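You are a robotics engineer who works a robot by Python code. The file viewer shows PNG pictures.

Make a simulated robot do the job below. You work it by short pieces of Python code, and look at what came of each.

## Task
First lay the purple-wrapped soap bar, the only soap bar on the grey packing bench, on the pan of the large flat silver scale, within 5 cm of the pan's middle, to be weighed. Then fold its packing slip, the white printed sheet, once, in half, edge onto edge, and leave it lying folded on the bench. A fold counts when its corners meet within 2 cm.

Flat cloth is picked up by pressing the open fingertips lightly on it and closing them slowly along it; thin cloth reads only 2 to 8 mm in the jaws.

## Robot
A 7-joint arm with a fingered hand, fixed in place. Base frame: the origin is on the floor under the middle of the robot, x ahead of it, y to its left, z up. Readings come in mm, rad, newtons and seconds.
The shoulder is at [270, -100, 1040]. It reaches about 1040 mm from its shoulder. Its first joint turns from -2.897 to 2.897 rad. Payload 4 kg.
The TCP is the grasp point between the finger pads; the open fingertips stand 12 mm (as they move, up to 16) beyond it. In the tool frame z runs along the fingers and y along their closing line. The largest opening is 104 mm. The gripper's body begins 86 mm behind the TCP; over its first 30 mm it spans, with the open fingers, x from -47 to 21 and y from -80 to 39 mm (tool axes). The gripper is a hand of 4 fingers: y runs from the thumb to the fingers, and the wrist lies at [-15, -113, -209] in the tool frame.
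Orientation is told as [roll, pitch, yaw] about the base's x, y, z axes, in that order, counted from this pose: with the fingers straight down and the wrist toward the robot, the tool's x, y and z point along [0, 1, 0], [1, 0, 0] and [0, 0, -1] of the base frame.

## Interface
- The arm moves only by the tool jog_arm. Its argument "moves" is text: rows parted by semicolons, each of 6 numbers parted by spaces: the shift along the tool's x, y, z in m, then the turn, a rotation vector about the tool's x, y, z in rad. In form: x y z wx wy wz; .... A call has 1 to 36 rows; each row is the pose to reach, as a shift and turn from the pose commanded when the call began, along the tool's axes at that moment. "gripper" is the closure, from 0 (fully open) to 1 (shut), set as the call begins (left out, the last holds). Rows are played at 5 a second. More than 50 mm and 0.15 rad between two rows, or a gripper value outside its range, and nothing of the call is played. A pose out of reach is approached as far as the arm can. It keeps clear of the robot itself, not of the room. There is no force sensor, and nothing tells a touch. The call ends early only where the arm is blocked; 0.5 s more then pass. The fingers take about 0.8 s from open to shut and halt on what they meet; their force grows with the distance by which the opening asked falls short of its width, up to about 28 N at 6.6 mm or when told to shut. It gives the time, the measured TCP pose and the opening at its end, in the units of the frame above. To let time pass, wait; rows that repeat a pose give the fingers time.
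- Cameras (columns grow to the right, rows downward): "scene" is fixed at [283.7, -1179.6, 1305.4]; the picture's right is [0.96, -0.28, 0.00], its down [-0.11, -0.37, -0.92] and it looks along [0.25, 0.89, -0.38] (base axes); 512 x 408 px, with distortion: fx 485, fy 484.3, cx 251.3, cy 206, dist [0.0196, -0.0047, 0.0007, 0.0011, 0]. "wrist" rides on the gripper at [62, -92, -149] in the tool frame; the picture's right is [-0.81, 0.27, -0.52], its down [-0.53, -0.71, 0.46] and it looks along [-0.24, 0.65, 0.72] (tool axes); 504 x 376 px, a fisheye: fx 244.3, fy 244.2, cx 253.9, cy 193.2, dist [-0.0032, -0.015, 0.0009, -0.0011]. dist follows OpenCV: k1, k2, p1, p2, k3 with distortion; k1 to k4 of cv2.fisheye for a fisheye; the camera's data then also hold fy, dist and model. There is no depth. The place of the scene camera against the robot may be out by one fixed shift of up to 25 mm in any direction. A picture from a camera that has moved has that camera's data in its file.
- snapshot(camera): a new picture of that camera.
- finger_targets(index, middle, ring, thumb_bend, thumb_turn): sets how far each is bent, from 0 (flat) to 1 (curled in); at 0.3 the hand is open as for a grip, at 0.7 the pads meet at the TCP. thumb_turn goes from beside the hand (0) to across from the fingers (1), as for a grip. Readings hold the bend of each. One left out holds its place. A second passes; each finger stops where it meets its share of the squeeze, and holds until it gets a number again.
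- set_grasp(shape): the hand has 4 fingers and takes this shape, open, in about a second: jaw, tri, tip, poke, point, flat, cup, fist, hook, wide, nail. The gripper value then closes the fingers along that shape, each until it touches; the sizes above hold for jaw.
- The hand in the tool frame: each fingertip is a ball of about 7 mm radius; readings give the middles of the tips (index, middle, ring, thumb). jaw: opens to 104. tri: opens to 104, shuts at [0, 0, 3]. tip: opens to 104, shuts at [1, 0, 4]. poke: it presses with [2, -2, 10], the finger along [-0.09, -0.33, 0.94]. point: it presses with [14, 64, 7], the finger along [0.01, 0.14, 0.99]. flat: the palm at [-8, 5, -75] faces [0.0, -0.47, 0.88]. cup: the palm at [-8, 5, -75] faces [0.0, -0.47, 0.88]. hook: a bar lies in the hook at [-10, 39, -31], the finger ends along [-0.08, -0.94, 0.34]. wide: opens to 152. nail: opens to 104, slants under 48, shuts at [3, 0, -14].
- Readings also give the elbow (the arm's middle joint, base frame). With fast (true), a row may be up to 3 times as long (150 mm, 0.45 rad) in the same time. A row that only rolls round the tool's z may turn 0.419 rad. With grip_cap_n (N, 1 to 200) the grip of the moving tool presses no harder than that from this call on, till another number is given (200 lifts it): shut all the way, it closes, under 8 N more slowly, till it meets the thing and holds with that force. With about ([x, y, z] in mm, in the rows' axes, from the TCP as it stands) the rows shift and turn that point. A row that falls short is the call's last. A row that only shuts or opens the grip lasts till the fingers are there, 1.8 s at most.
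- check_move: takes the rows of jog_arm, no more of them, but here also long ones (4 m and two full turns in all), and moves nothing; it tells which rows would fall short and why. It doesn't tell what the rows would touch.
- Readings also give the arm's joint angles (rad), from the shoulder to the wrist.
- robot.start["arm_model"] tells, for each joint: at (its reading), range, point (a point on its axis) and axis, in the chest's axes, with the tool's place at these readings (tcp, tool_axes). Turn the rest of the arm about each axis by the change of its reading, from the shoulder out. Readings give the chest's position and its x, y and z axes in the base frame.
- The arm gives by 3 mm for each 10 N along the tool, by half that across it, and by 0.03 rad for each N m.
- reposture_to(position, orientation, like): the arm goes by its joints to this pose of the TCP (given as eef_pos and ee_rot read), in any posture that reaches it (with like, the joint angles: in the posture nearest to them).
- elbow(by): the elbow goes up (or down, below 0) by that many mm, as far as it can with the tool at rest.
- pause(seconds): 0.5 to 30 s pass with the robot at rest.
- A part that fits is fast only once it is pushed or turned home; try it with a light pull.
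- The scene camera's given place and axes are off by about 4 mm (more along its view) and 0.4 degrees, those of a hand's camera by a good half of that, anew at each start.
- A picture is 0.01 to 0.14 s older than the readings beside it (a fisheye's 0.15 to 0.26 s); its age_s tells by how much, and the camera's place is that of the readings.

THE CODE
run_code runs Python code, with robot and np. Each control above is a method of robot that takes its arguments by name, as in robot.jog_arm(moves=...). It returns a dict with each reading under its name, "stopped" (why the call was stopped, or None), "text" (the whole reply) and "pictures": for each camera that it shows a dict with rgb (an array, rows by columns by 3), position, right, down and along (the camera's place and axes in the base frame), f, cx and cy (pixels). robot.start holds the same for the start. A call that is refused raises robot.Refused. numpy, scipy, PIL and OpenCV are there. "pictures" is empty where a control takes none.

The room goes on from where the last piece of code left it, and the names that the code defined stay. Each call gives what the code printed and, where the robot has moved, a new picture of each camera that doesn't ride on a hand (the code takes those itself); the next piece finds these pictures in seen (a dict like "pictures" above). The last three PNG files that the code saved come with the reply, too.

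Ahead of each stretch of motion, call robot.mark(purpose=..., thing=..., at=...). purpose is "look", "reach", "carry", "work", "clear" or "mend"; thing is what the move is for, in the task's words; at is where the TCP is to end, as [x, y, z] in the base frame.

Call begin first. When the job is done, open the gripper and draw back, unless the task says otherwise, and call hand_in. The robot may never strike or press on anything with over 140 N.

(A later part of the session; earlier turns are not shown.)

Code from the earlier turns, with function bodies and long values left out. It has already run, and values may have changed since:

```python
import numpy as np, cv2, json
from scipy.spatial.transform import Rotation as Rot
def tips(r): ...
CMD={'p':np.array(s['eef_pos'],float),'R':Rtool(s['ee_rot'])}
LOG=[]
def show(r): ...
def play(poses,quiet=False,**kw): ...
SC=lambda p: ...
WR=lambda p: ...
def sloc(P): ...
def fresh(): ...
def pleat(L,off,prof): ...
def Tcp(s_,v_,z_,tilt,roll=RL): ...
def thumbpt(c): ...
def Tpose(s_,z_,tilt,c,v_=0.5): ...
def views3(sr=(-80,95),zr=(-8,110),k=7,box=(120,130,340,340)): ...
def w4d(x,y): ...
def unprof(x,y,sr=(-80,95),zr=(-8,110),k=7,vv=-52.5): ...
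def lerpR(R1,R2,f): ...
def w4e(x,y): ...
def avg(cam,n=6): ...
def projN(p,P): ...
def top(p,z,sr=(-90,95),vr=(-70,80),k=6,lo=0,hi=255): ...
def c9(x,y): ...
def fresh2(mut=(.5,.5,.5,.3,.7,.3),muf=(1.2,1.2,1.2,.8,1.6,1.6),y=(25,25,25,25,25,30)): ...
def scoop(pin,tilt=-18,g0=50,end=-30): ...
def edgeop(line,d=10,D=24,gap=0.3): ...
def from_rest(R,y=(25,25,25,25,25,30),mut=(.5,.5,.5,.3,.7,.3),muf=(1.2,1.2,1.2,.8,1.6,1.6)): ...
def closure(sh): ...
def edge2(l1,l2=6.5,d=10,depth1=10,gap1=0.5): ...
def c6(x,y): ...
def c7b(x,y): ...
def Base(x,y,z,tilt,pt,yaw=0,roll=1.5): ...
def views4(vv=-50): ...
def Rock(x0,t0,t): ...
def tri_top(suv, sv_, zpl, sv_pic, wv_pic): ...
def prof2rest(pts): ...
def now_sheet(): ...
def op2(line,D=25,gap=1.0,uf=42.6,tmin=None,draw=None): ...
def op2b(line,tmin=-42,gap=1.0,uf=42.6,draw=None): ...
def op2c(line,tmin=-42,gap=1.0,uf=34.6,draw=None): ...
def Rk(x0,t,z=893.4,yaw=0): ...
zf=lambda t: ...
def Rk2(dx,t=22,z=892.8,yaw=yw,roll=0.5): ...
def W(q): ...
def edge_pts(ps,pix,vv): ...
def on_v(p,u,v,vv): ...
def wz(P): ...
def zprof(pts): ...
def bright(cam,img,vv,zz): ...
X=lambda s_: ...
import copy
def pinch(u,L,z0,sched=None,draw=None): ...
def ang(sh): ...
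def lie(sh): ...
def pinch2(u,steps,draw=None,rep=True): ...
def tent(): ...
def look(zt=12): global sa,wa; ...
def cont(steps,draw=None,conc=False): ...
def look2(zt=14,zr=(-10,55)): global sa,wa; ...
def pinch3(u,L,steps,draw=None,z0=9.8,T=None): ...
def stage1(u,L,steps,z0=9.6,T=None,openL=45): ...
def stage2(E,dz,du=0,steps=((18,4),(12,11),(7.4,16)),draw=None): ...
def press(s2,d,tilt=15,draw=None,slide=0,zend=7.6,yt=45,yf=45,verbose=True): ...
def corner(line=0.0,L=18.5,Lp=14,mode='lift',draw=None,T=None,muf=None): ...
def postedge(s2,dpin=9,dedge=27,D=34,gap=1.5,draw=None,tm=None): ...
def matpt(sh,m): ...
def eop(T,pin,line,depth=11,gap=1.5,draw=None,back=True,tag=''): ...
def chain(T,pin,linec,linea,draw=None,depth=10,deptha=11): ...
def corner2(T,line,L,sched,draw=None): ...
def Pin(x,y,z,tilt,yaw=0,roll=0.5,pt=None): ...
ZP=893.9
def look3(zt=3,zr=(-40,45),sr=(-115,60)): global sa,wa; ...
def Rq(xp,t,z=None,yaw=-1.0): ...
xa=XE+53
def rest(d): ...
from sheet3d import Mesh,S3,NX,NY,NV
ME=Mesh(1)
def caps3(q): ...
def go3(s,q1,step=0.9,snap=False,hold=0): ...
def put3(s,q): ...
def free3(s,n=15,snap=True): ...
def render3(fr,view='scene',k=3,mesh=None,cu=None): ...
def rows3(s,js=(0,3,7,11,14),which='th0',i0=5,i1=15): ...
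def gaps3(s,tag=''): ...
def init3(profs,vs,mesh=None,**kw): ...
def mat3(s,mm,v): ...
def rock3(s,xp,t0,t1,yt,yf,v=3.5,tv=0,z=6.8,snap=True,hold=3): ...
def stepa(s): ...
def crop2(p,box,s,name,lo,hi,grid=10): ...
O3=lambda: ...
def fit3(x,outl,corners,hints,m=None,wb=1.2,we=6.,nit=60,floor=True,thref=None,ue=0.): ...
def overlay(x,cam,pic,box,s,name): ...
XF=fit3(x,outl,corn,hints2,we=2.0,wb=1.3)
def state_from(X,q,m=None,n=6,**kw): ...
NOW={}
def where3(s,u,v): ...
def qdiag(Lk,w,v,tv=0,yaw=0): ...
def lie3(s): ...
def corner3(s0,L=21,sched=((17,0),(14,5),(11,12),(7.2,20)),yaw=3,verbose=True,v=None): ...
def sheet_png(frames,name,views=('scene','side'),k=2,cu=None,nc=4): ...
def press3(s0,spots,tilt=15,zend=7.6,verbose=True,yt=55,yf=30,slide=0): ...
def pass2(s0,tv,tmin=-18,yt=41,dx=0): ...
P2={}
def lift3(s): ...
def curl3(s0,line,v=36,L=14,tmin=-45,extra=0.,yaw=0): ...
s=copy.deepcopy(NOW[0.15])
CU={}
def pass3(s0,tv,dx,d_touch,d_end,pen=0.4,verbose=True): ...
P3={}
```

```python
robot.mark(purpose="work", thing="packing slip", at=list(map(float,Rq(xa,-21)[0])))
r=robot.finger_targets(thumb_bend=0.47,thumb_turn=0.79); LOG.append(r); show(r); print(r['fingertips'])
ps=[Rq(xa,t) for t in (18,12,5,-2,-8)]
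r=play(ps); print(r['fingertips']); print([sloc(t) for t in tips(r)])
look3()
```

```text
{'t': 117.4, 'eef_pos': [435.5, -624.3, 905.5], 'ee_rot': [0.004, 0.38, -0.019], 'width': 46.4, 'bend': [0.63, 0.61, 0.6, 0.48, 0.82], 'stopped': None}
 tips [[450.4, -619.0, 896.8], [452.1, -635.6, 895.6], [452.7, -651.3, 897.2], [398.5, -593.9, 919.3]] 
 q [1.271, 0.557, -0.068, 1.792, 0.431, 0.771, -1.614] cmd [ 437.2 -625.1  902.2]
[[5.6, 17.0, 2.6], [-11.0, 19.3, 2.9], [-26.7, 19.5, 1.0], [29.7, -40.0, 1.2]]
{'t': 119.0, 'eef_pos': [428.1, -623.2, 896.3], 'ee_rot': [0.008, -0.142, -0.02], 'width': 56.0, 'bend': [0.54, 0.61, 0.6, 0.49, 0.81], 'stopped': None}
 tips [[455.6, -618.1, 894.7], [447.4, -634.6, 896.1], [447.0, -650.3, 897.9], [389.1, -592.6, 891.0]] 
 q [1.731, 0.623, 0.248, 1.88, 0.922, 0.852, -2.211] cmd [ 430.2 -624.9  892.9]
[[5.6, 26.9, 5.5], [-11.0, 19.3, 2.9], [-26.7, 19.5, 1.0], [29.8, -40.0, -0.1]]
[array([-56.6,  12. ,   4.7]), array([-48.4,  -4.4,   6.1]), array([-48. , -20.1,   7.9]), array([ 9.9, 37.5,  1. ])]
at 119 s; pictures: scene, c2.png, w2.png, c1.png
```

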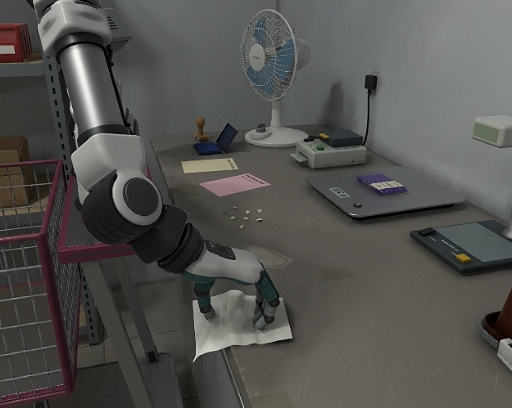

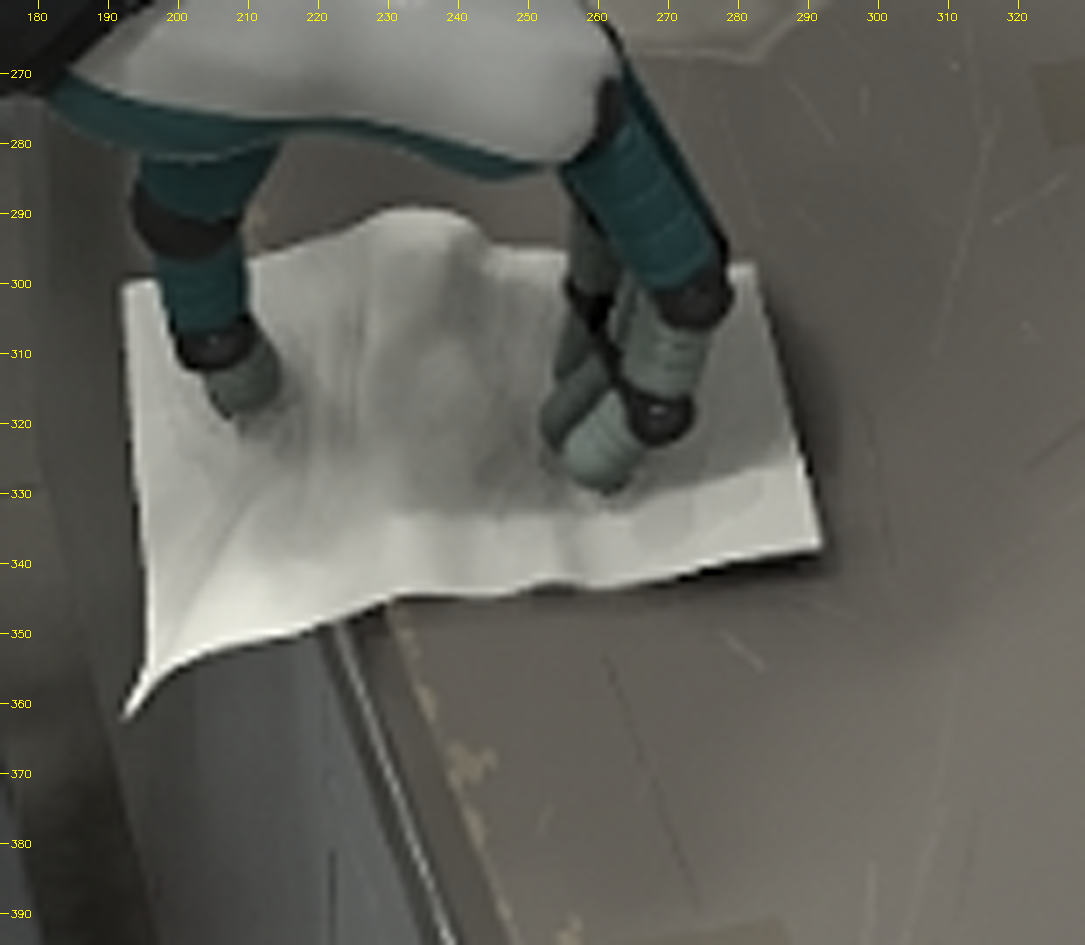

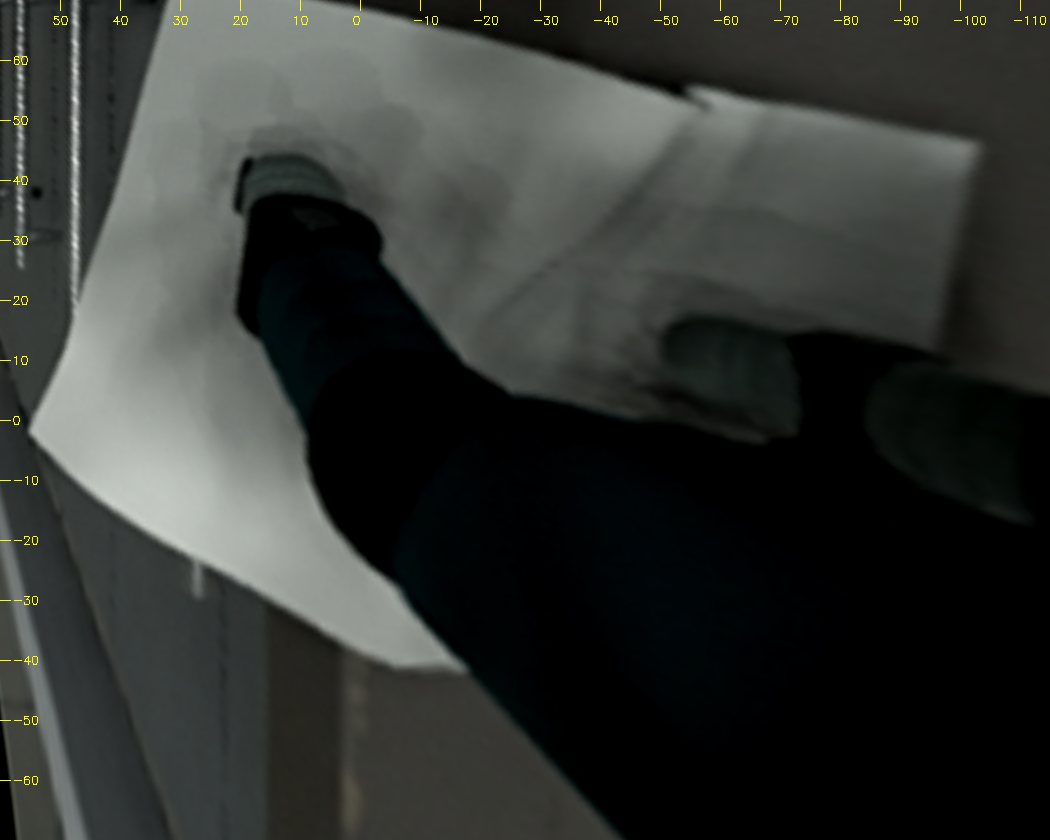

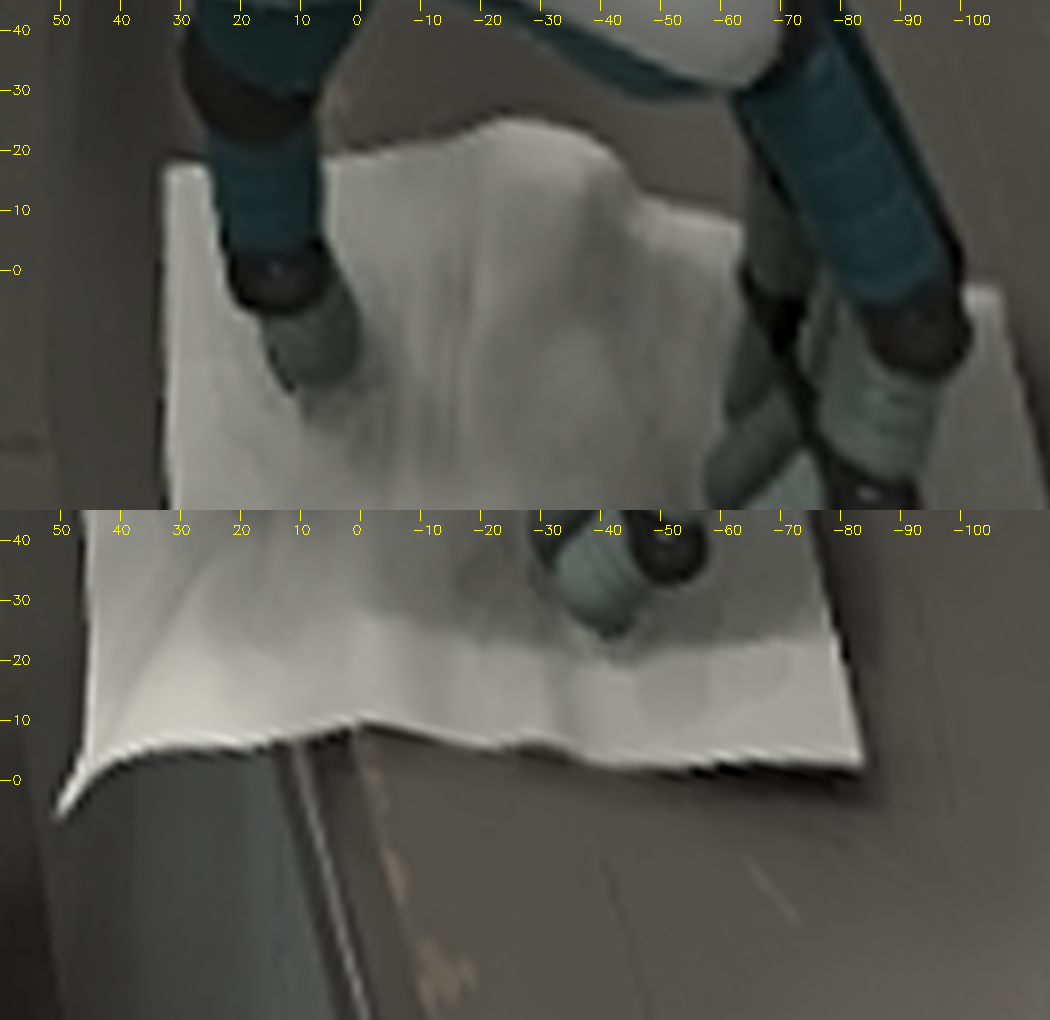

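```python
sa=avg('scene',8); wa=avg('wrist',6)
crop2(sa,(178,280,302,375),10,'c1.png',60,230,grid=5)
cs=projN(WR(wa),np.array([W((50,75,-12)),W((60,-45,-25)),W((-106,55,3)),W((-90,-55,0))])); print(cs.round())
x0_,y0_=(cs.min(0)-12).astype(int); x1_,y1_=(cs.max(0)+12).astype(int); x0_=max(0,x0_); y1_=min(376,y1_)
crop2(wa,(x0_,max(0,y0_),x1_,y1_),5,'w2.png',20,190)
print(x0_,y0_,x1_,y1_, wa['position'])
for r in LOG[-9:]: print(r['t'],r['shape'],r.get('bend'),r['fingertips'][:2],r['ee_rot'])
```

```text
[[113. 298.]
 [264. 375.]
 [223. 153.]
 [309. 223.]]
101 140 321 376 [ 316.3 -559.2 1031.6]
104.6 jaw [0.51, 0.51, 0.51, 0.51, 1.0] [[5.7, 32.2, 4.0], [-11.0, 32.2, 4.9]] [0.026, -0.007, 0.256]
106.3 jaw [0.35, 0.35, 0.36, 0.36, 0.98] [[6.4, 52.2, 4.3], [-11.5, 52.2, 4.8]] [0.027, 0.0, 0.259]
107.5 fingers [0.46, 0.44, 0.46, 0.45, 0.99] [[7.3, 37.0, 4.7], [-11.8, 41.1, 4.3]] [0.027, 0.0, 0.259]
109.2 fingers [0.6, 0.6, 0.6, 0.48, 0.99] [[5.6, 20.4, 4.4], [-11.1, 20.9, 4.4]] [0.006, 0.384, 0.191]
112.0 fingers [0.62, 0.61, 0.6, 0.49, 0.99] [[5.6, 18.2, 2.5], [-11.5, 18.0, 4.2]] [0.009, 0.378, 0.006]
114.3 fingers [0.6, 0.61, 0.6, 0.49, 1.0] [[6.1, 20.2, 4.4], [-11.0, 20.4, 3.1]] [0.003, -0.319, -0.015]
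116.1 fingers [0.63, 0.61, 0.6, 0.49, 1.0] [[7.2, 19.0, 3.3], [-11.0, 19.3, 2.9]] [0.005, 0.38, -0.018]
117.4 fingers [0.63, 0.61, 0.6, 0.48, 0.82] [[5.6, 17.0, 2.6], [-11.0, 19.3, 2.9]] [0.004, 0.38, -0.019]
119.0 fingers [0.54, 0.61, 0.6, 0.49, 0.81] [[5.6, 26.9, 5.5], [-11.0, 19.3, 2.9]] [0.008, -0.142, -0.02]
at 119 s; pictures: c1.png, w2.png
```

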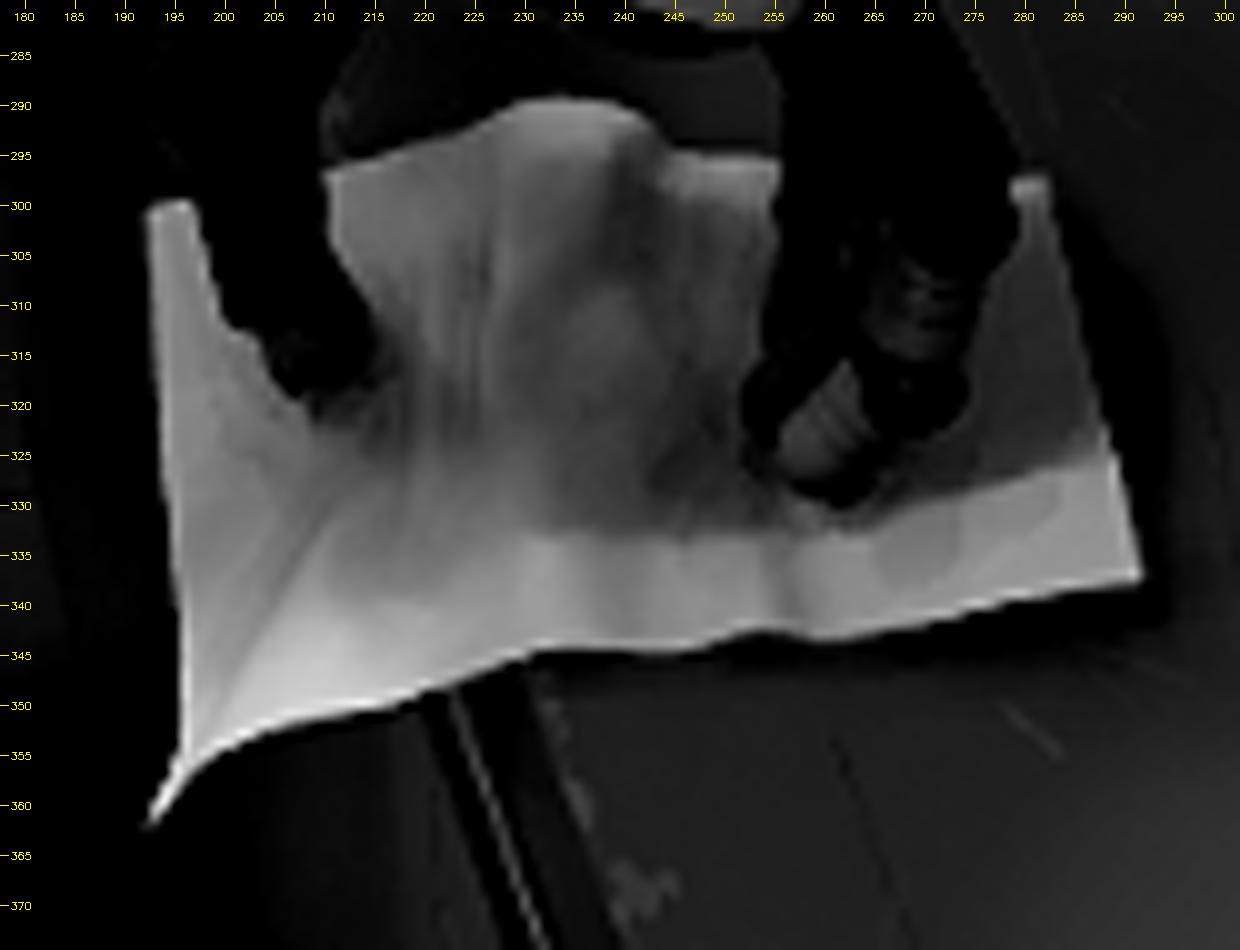

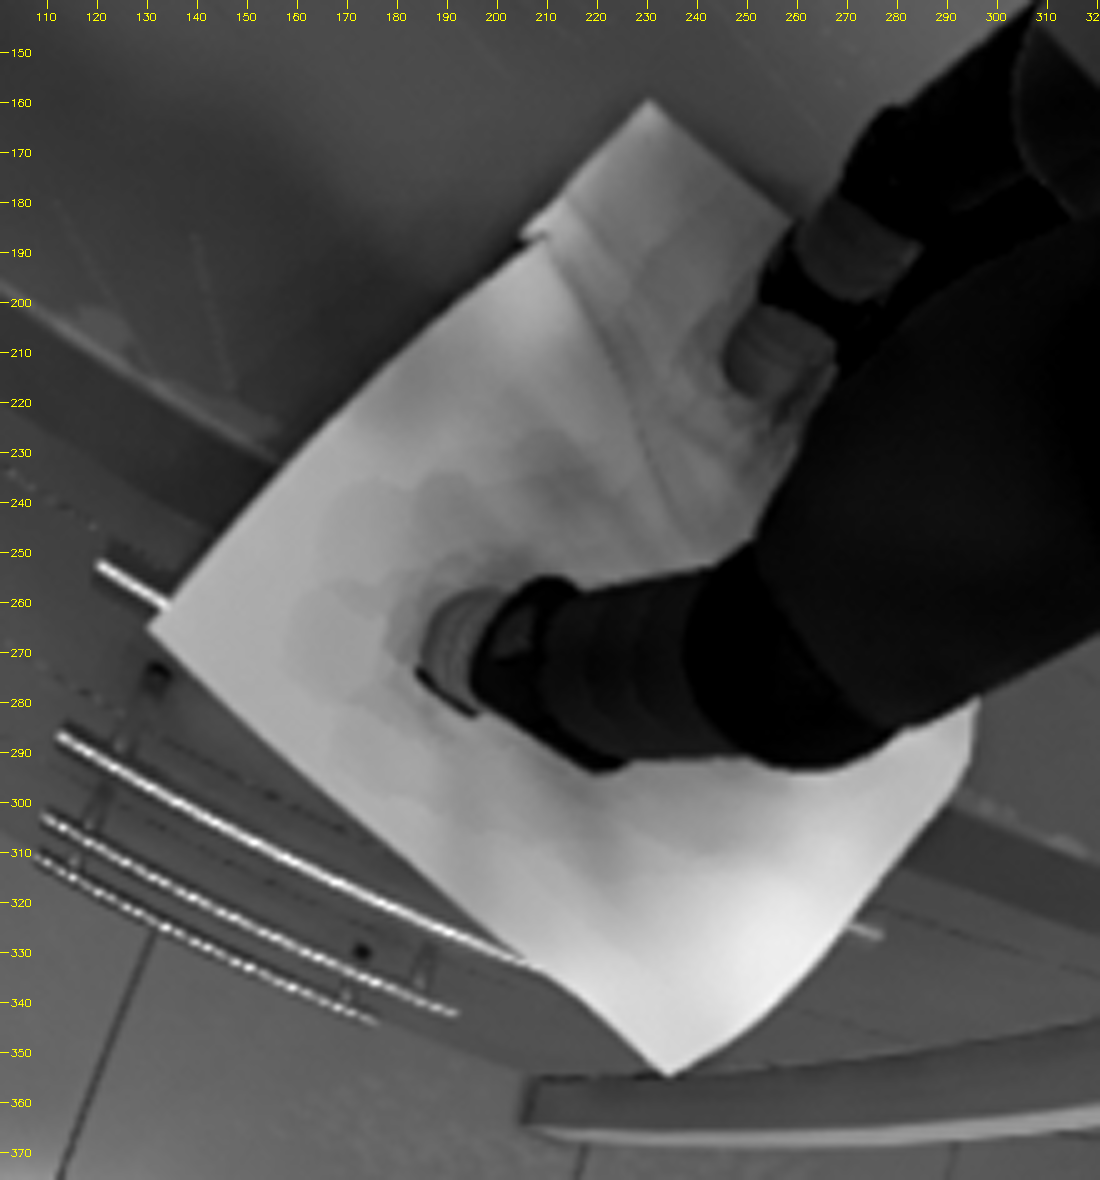

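```python
cS,cW=SC(sa),WR(wa)
outl=[(cS,'+y',[(197,299.3),(209.5,296.5),(216,295),(224,292.3),(229,289.8),(234,289),(240,290.3),(243,292.5),(245,294.4),(255,295.3),(279,297.2)],1),
(cS,'near',[(193,312),(193.7,324),(194.7,334),(195.4,345),(195.2,354)],1),
(cS,'-y',[(197,357.5),(202,353.5),(208,351.6),(216,350.2),(223,347.7),(231,344.7),(238,344.7),(245,344.9),(253,342.8),(260,343.8),(270,342.3),(280,339.8)],1),
(cS,'far',[(285,310),(289,325)],1),
(cW,'+y',[(146,246),(165,223),(185,205),(198,195),(209,187),(205,186),(215,175.5)],.6),
(cW,'near',[(150,283),(180,309),(207,332),(218,339.5),(226,347)],.6),
(cW,'-y',[(250,345),(262,335),(272,322),(293,295),(296.5,282)],.6),(cW,'far',[(245,171.5),(259,183)],.6)]
corn=[(cS,14*NX,(192,300),1),(cS,0,(192.3,362.3),1),(cS,20,(292,337.5),1),(cS,14*NX+20,(282.5,297),1),(cW,14*NX,(130,265),.6),(cW,0,(234.5,354.7),.3),(cW,14*NX+20,(230.5,159.5),.6)]
hints=[(56,12,0.5,2),(48,-4,0.5,2),(48,-21,0.7,1),(-8,37,-5.5,1),(1,25,0.7,.5)]
Rz=Rot.from_euler('z',-8,degrees=True).as_matrix(); x=(XF-[53,3,0])@Rz.T+[53,3,0]
XG=fit3(x,outl,corn,hints,we=3.0,wb=1.3,nit=80)
overlay(XG,cS,sa,(178,280,302,375),8,'c1.png'); overlay(XG,cW,wa,(101,140,321,376),4,'w2.png')
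s=S3(ME,XG); s.snap(); rows3(s,i0=2); sheet_png(s.frames,'m1.png',k=3,views=('top','side')); print(s.grid()[[0,7,14]][:,[0,5,10,15,20]].round(0))
```

```text
rms px 0.44 strain rms 0.002 max 0.011
   m      15   22   30   37   44   52   59   67   74   81   89   96  104  111
 v -52    -9  -15  -11   -3    9    4   -8  -25   -3   10    4  -17   10    6  sum(52..96) -34
 v -30    -3   -7   -7   -6   -3   -4  -11  -23  -10    3   11    5    0    1  sum(52..96) -29
 v  +0     7    3    1    1    2   -8  -19  -28  -16   -4    5   12   12    0  sum(52..96) -57
 v +30     5    7    7    6    4   -3  -14  -26  -23   -6   -2    2   10   13  sum(52..96) -71
 v +52     1    3    4    8    6    7  -14  -24  -42    1   28   -1   -8    7  sum(52..96) -46
[[[-48. -21. -33.]
  [-22. -32. -10.]
  [ 11. -43.   1.]
  [ 47. -50.   1.]
  [ 82. -57.   8.]]

 [[-35.  29. -23.]
  [ -6.  18.  -3.]
  [ 24.   7.  12.]
  [ 58.   1.   0.]
  [ 94.  -7.   2.]]

 [[-30.  74.   2.]
  [  5.  67.   9.]
  [ 37.  57.  22.]
  [ 69.  52.   5.]
  [104.  45.   2.]]]
at 119 s; pictures: c1.png, w2.png, m1.png
```

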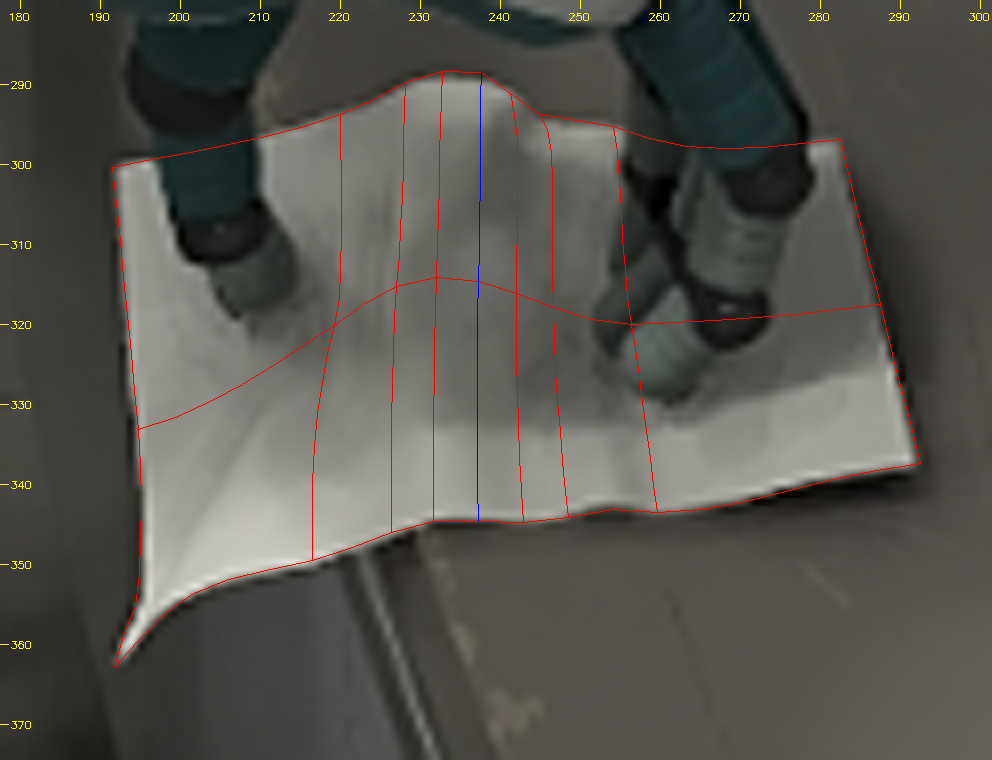

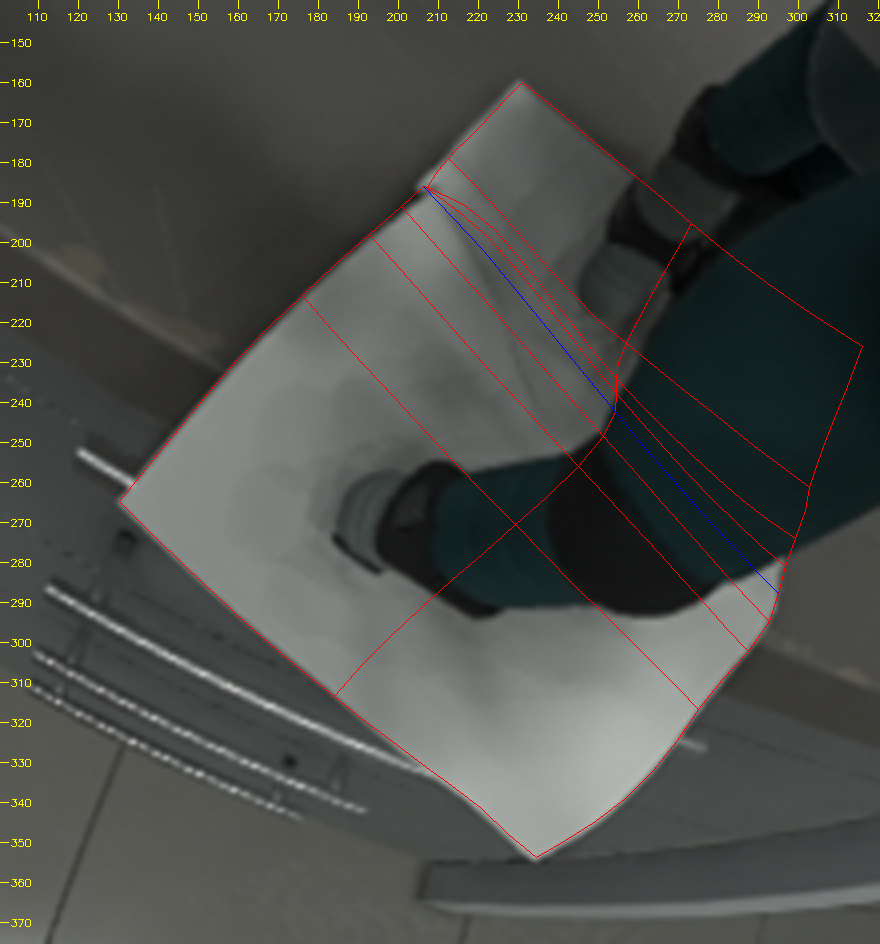

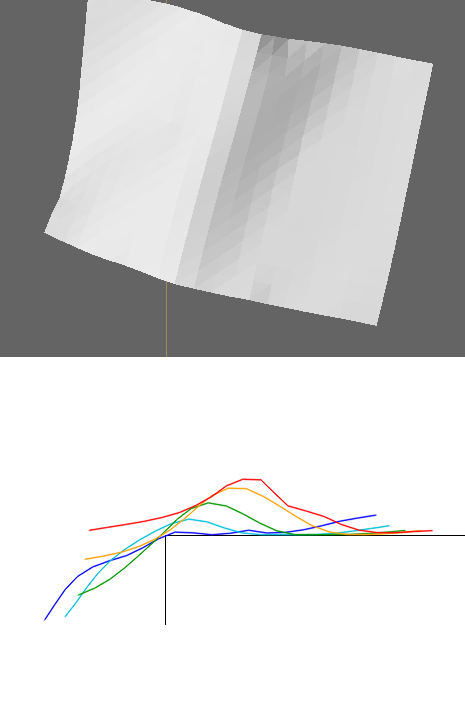

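```python
robot.mark(purpose="mend", thing="packing slip", at=list(map(float,CMD['p'])))
r=robot.finger_targets(index=0.605,middle=0.605,ring=0.605,thumb_bend=0.47,thumb_turn=0.79); LOG.append(r); show(r); print(r['fingertips']); print([sloc(t) for t in tips(r)])
look3()
```

```text
{'t': 120.0, 'eef_pos': [427.9, -622.9, 896.4], 'ee_rot': [0.009, -0.146, -0.018], 'width': 52.7, 'bend': [0.57, 0.61, 0.6, 0.49, 0.81], 'stopped': None}
 tips [[452.2, -616.6, 895.4], [447.2, -634.2, 896.2], [446.9, -649.9, 898.0], [388.8, -592.4, 890.9]] 
 q [1.735, 0.625, 0.25, 1.881, 0.925, 0.855, -2.215] cmd [ 430.2 -624.9  892.9]
[[6.7, 23.8, 4.6], [-11.0, 19.3, 2.9], [-26.7, 19.5, 1.0], [29.8, -40.0, -0.1]]
[array([-53.2,  13.6,   5.4]), array([-48.2,  -4.1,   6.2]), array([-47.9, -19.8,   8. ]), array([10.2, 37.8,  0.9])]
at 120 s; pictures: scene, c2.png, w2.png, c1.png
```

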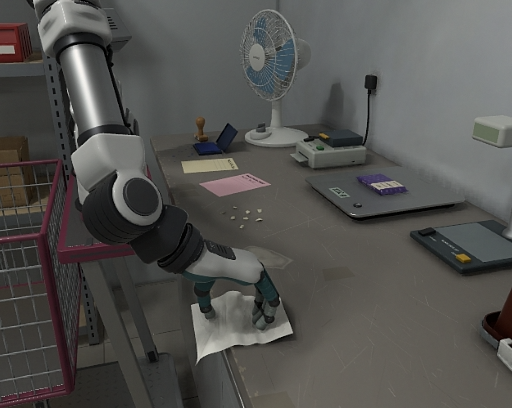

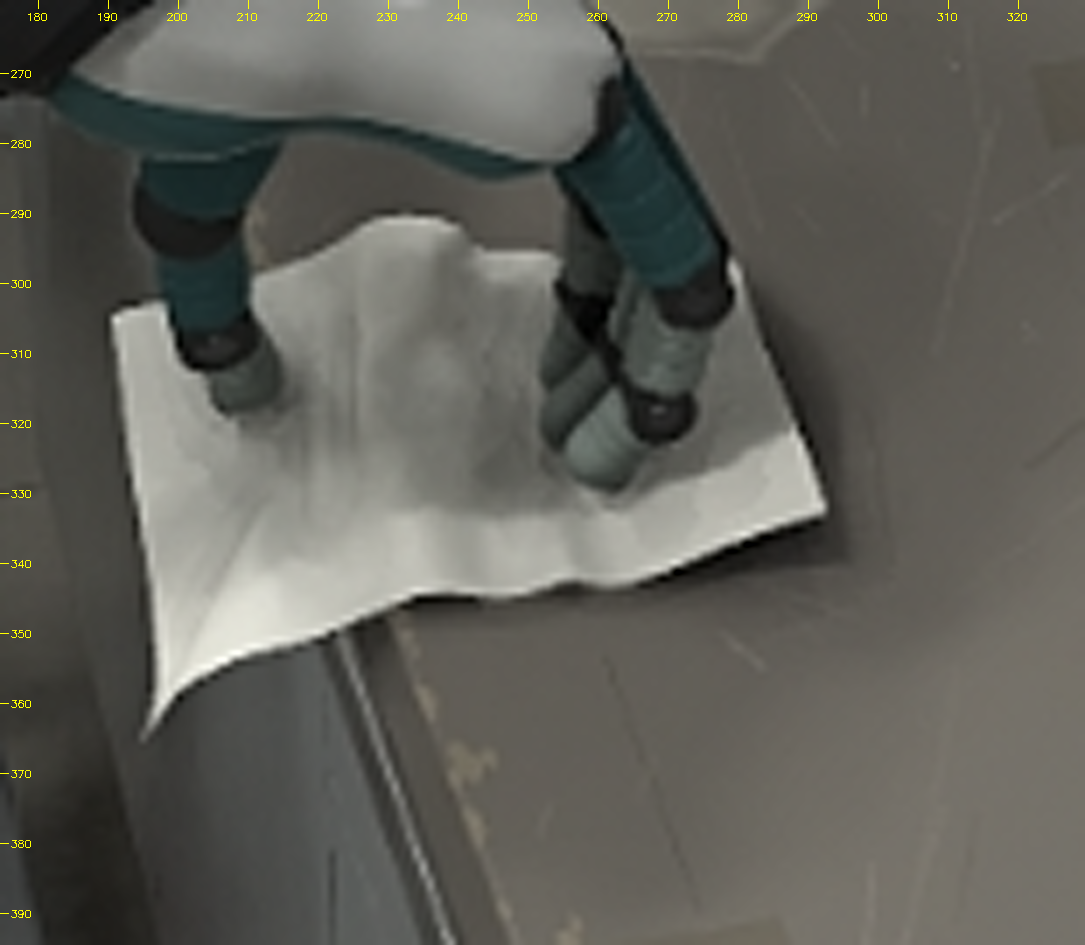

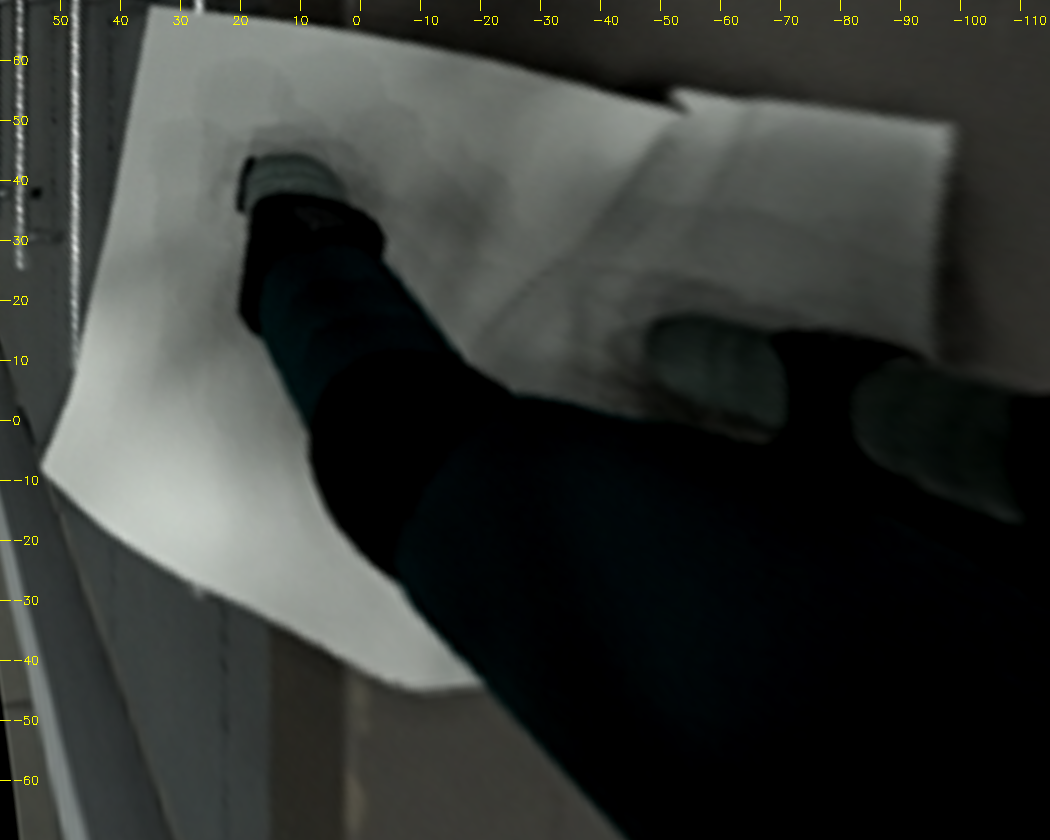

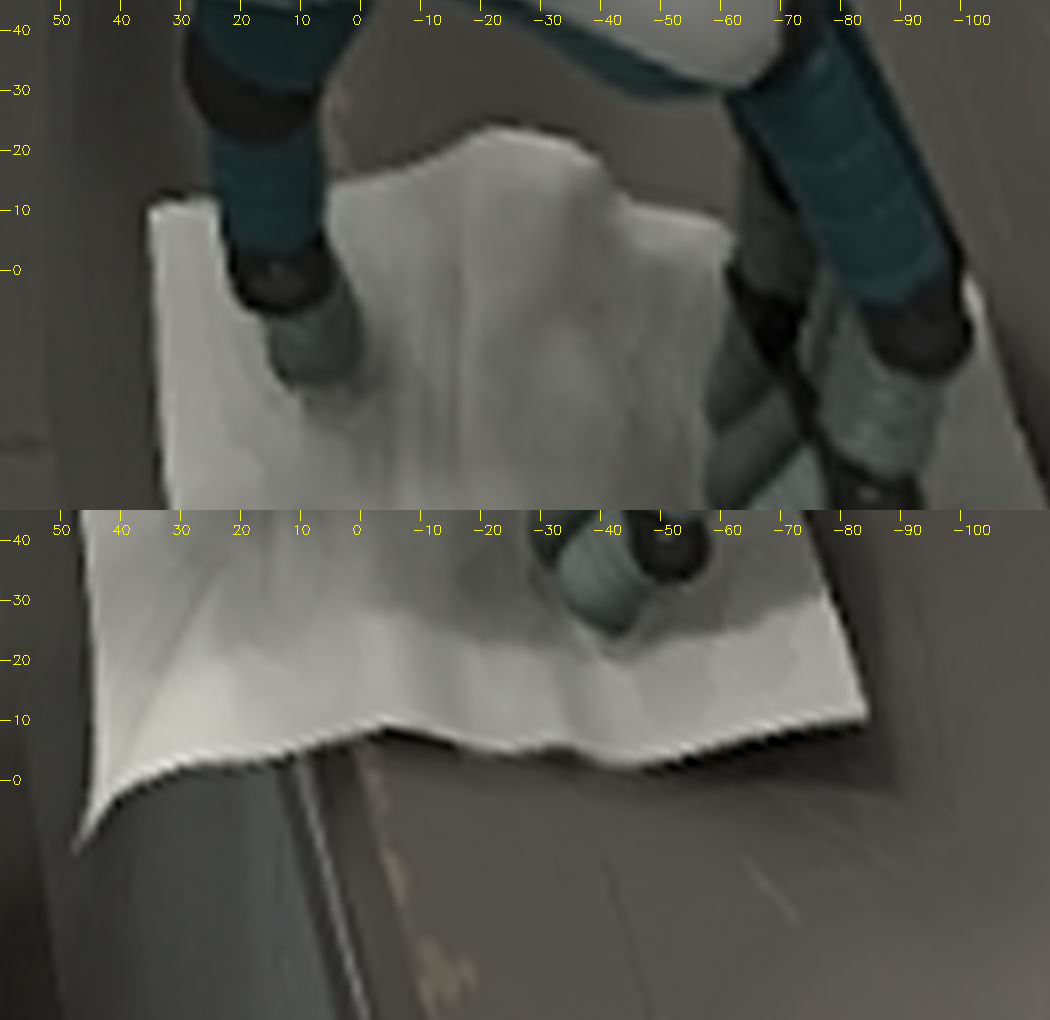

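```python
ps=[Rq(xa,t,z=ZP+0.7,yaw=y_) for t,y_ in ((-5,-0.5),(0,0.5),(5,2),(8,3))]
robot.mark(purpose="mend", thing="packing slip", at=list(map(float,ps[-1][0])))
r=play(ps); print(r['fingertips']); print([sloc(t) for t in tips(r)])
look3()
```

```text
{'t': 121.3, 'eef_pos': [432.6, -625.5, 902.2], 'ee_rot': [0.008, 0.13, 0.052], 'width': 48.9, 'bend': [0.61, 0.6, 0.6, 0.49, 0.81], 'stopped': None}
 tips [[451.8, -618.3, 895.8], [452.7, -635.7, 895.9], [453.1, -651.2, 898.5], [391.5, -597.8, 907.7]] 
 q [1.513, 0.576, 0.11, 1.819, 0.649, 0.813, -1.943] cmd [ 433.1 -626.3  898.6]
[[6.2, 20.2, 3.9], [-11.3, 20.2, 3.6], [-26.7, 19.5, 1.0], [29.8, -40.0, -0.1]]
[array([-52.8,  11.9,   5.8]), array([-53.7,  -5.6,   5.9]), array([-54.1, -21. ,   8.5]), array([ 7.5, 32.4, 17.7])]
at 121 s; pictures: scene, c2.png, w2.png, c1.png
```

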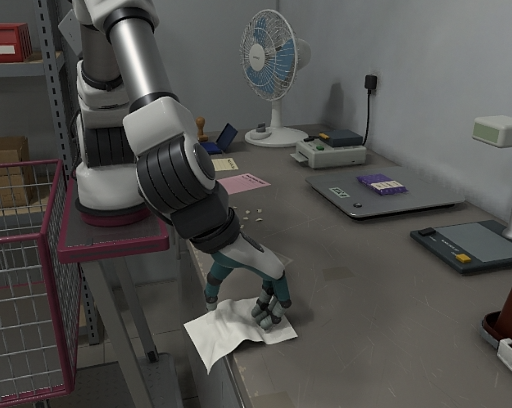

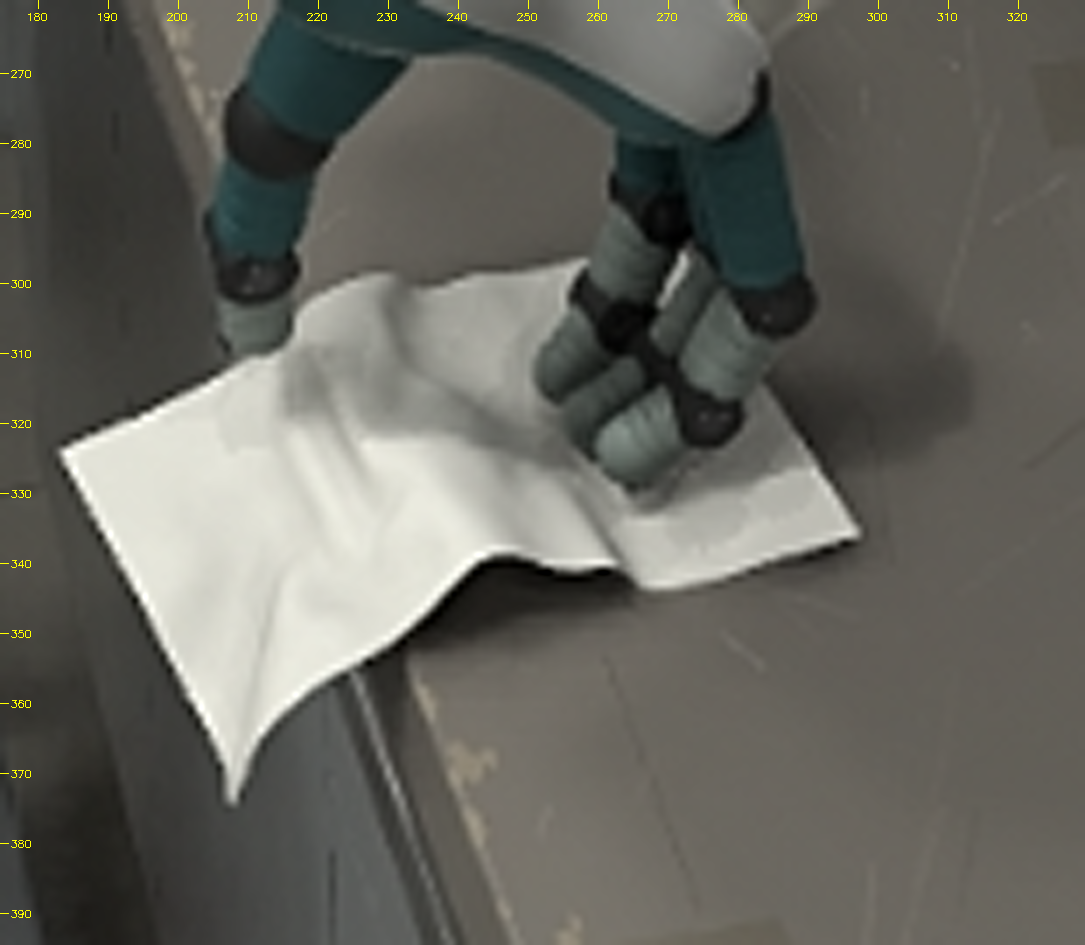

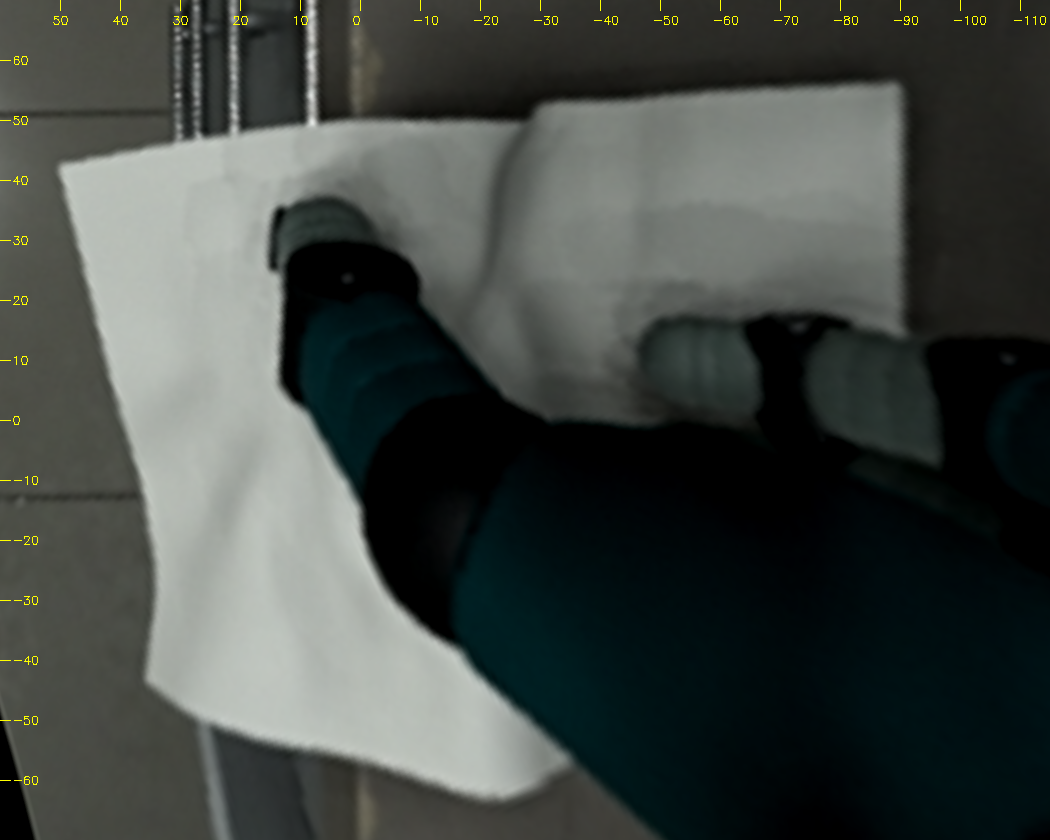

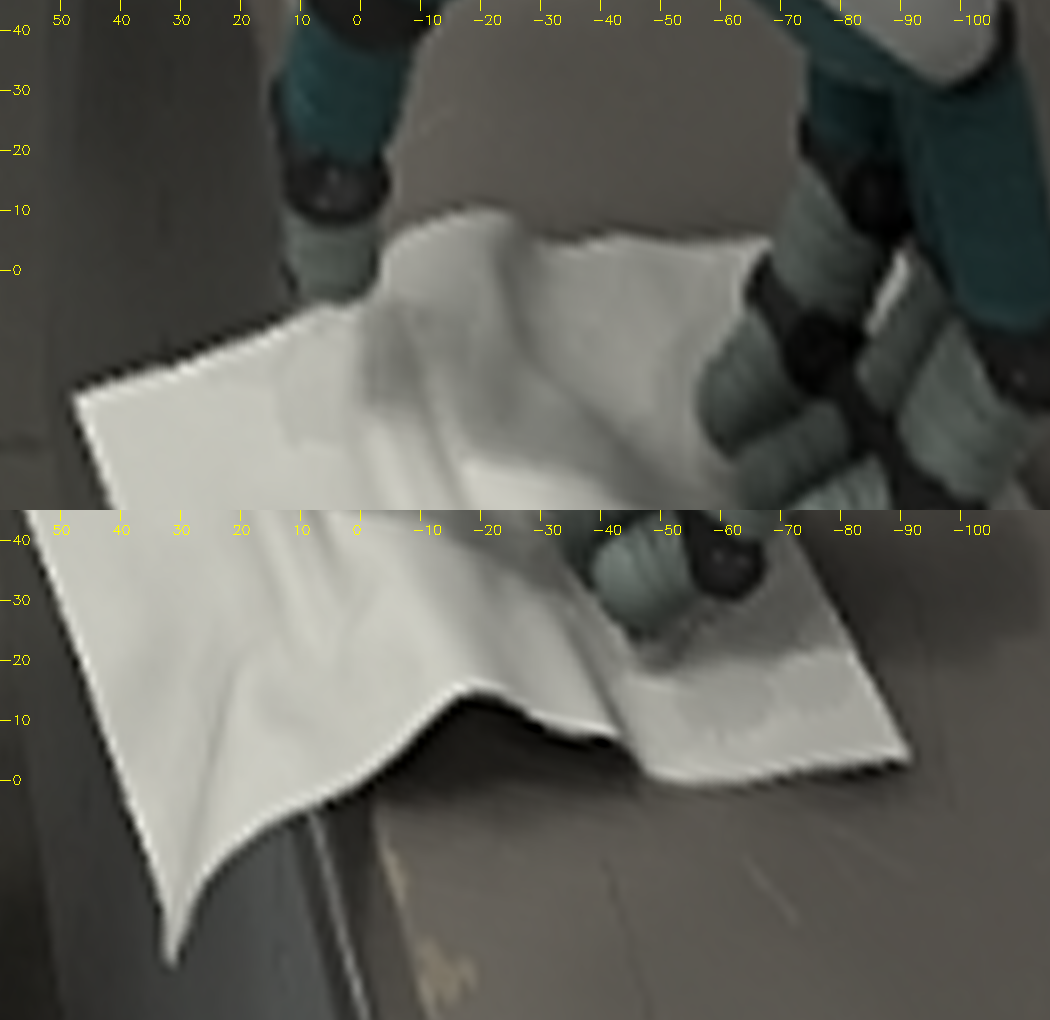

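```python
robot.mark(purpose="work", thing="packing slip", at=list(map(float,Rq(xa-3,-22,yaw=3)[0])))
r=robot.finger_targets(index=0.605,middle=0.605,ring=0.605,thumb_bend=0.525,thumb_turn=0.79); LOG.append(r); print(r['fingertips'],r['bend'])
ps=[Rq(xa+d_,t,z=ZP+0.7,yaw=3) for t,d_ in ((6,-1.5),(1,-3),(-5,-3.5),(-10,-3.5))]
r=play(ps); print(r['fingertips']); print([sloc(t) for t in tips(r)])
look3()
```

```text
[[6.8, 19.6, 4.3], [-11.3, 20.2, 3.6], [-26.7, 19.5, 1.0], [28.9, -34.1, -0.4]] [0.6, 0.6, 0.6, 0.55, 0.82]
{'t': 123.9, 'eef_pos': [425.5, -624.3, 897.5], 'ee_rot': [0.01, -0.182, 0.048], 'width': 44.6, 'bend': [0.58, 0.6, 0.6, 0.55, 0.82], 'stopped': None}
 tips [[447.3, -617.3, 896.3], [446.6, -634.6, 897.5], [446.2, -650.0, 899.8], [390.5, -597.1, 892.0]] 
 q [1.756, 0.654, 0.262, 1.843, 0.894, 0.923, -2.248] cmd [ 426.3 -626.3  892.5]
[[5.9, 21.5, 5.2], [-11.3, 20.2, 3.6], [-26.7, 19.5, 1.0], [28.9, -34.1, -0.4]]
[array([-48.3,  12.9,   6.3]), array([-47.6,  -4.4,   7.5]), array([-47.2, -19.9,   9.8]), array([ 8.5, 33.1,  2. ])]
at 124 s; pictures: scene, c2.png, w2.png, c1.png
```

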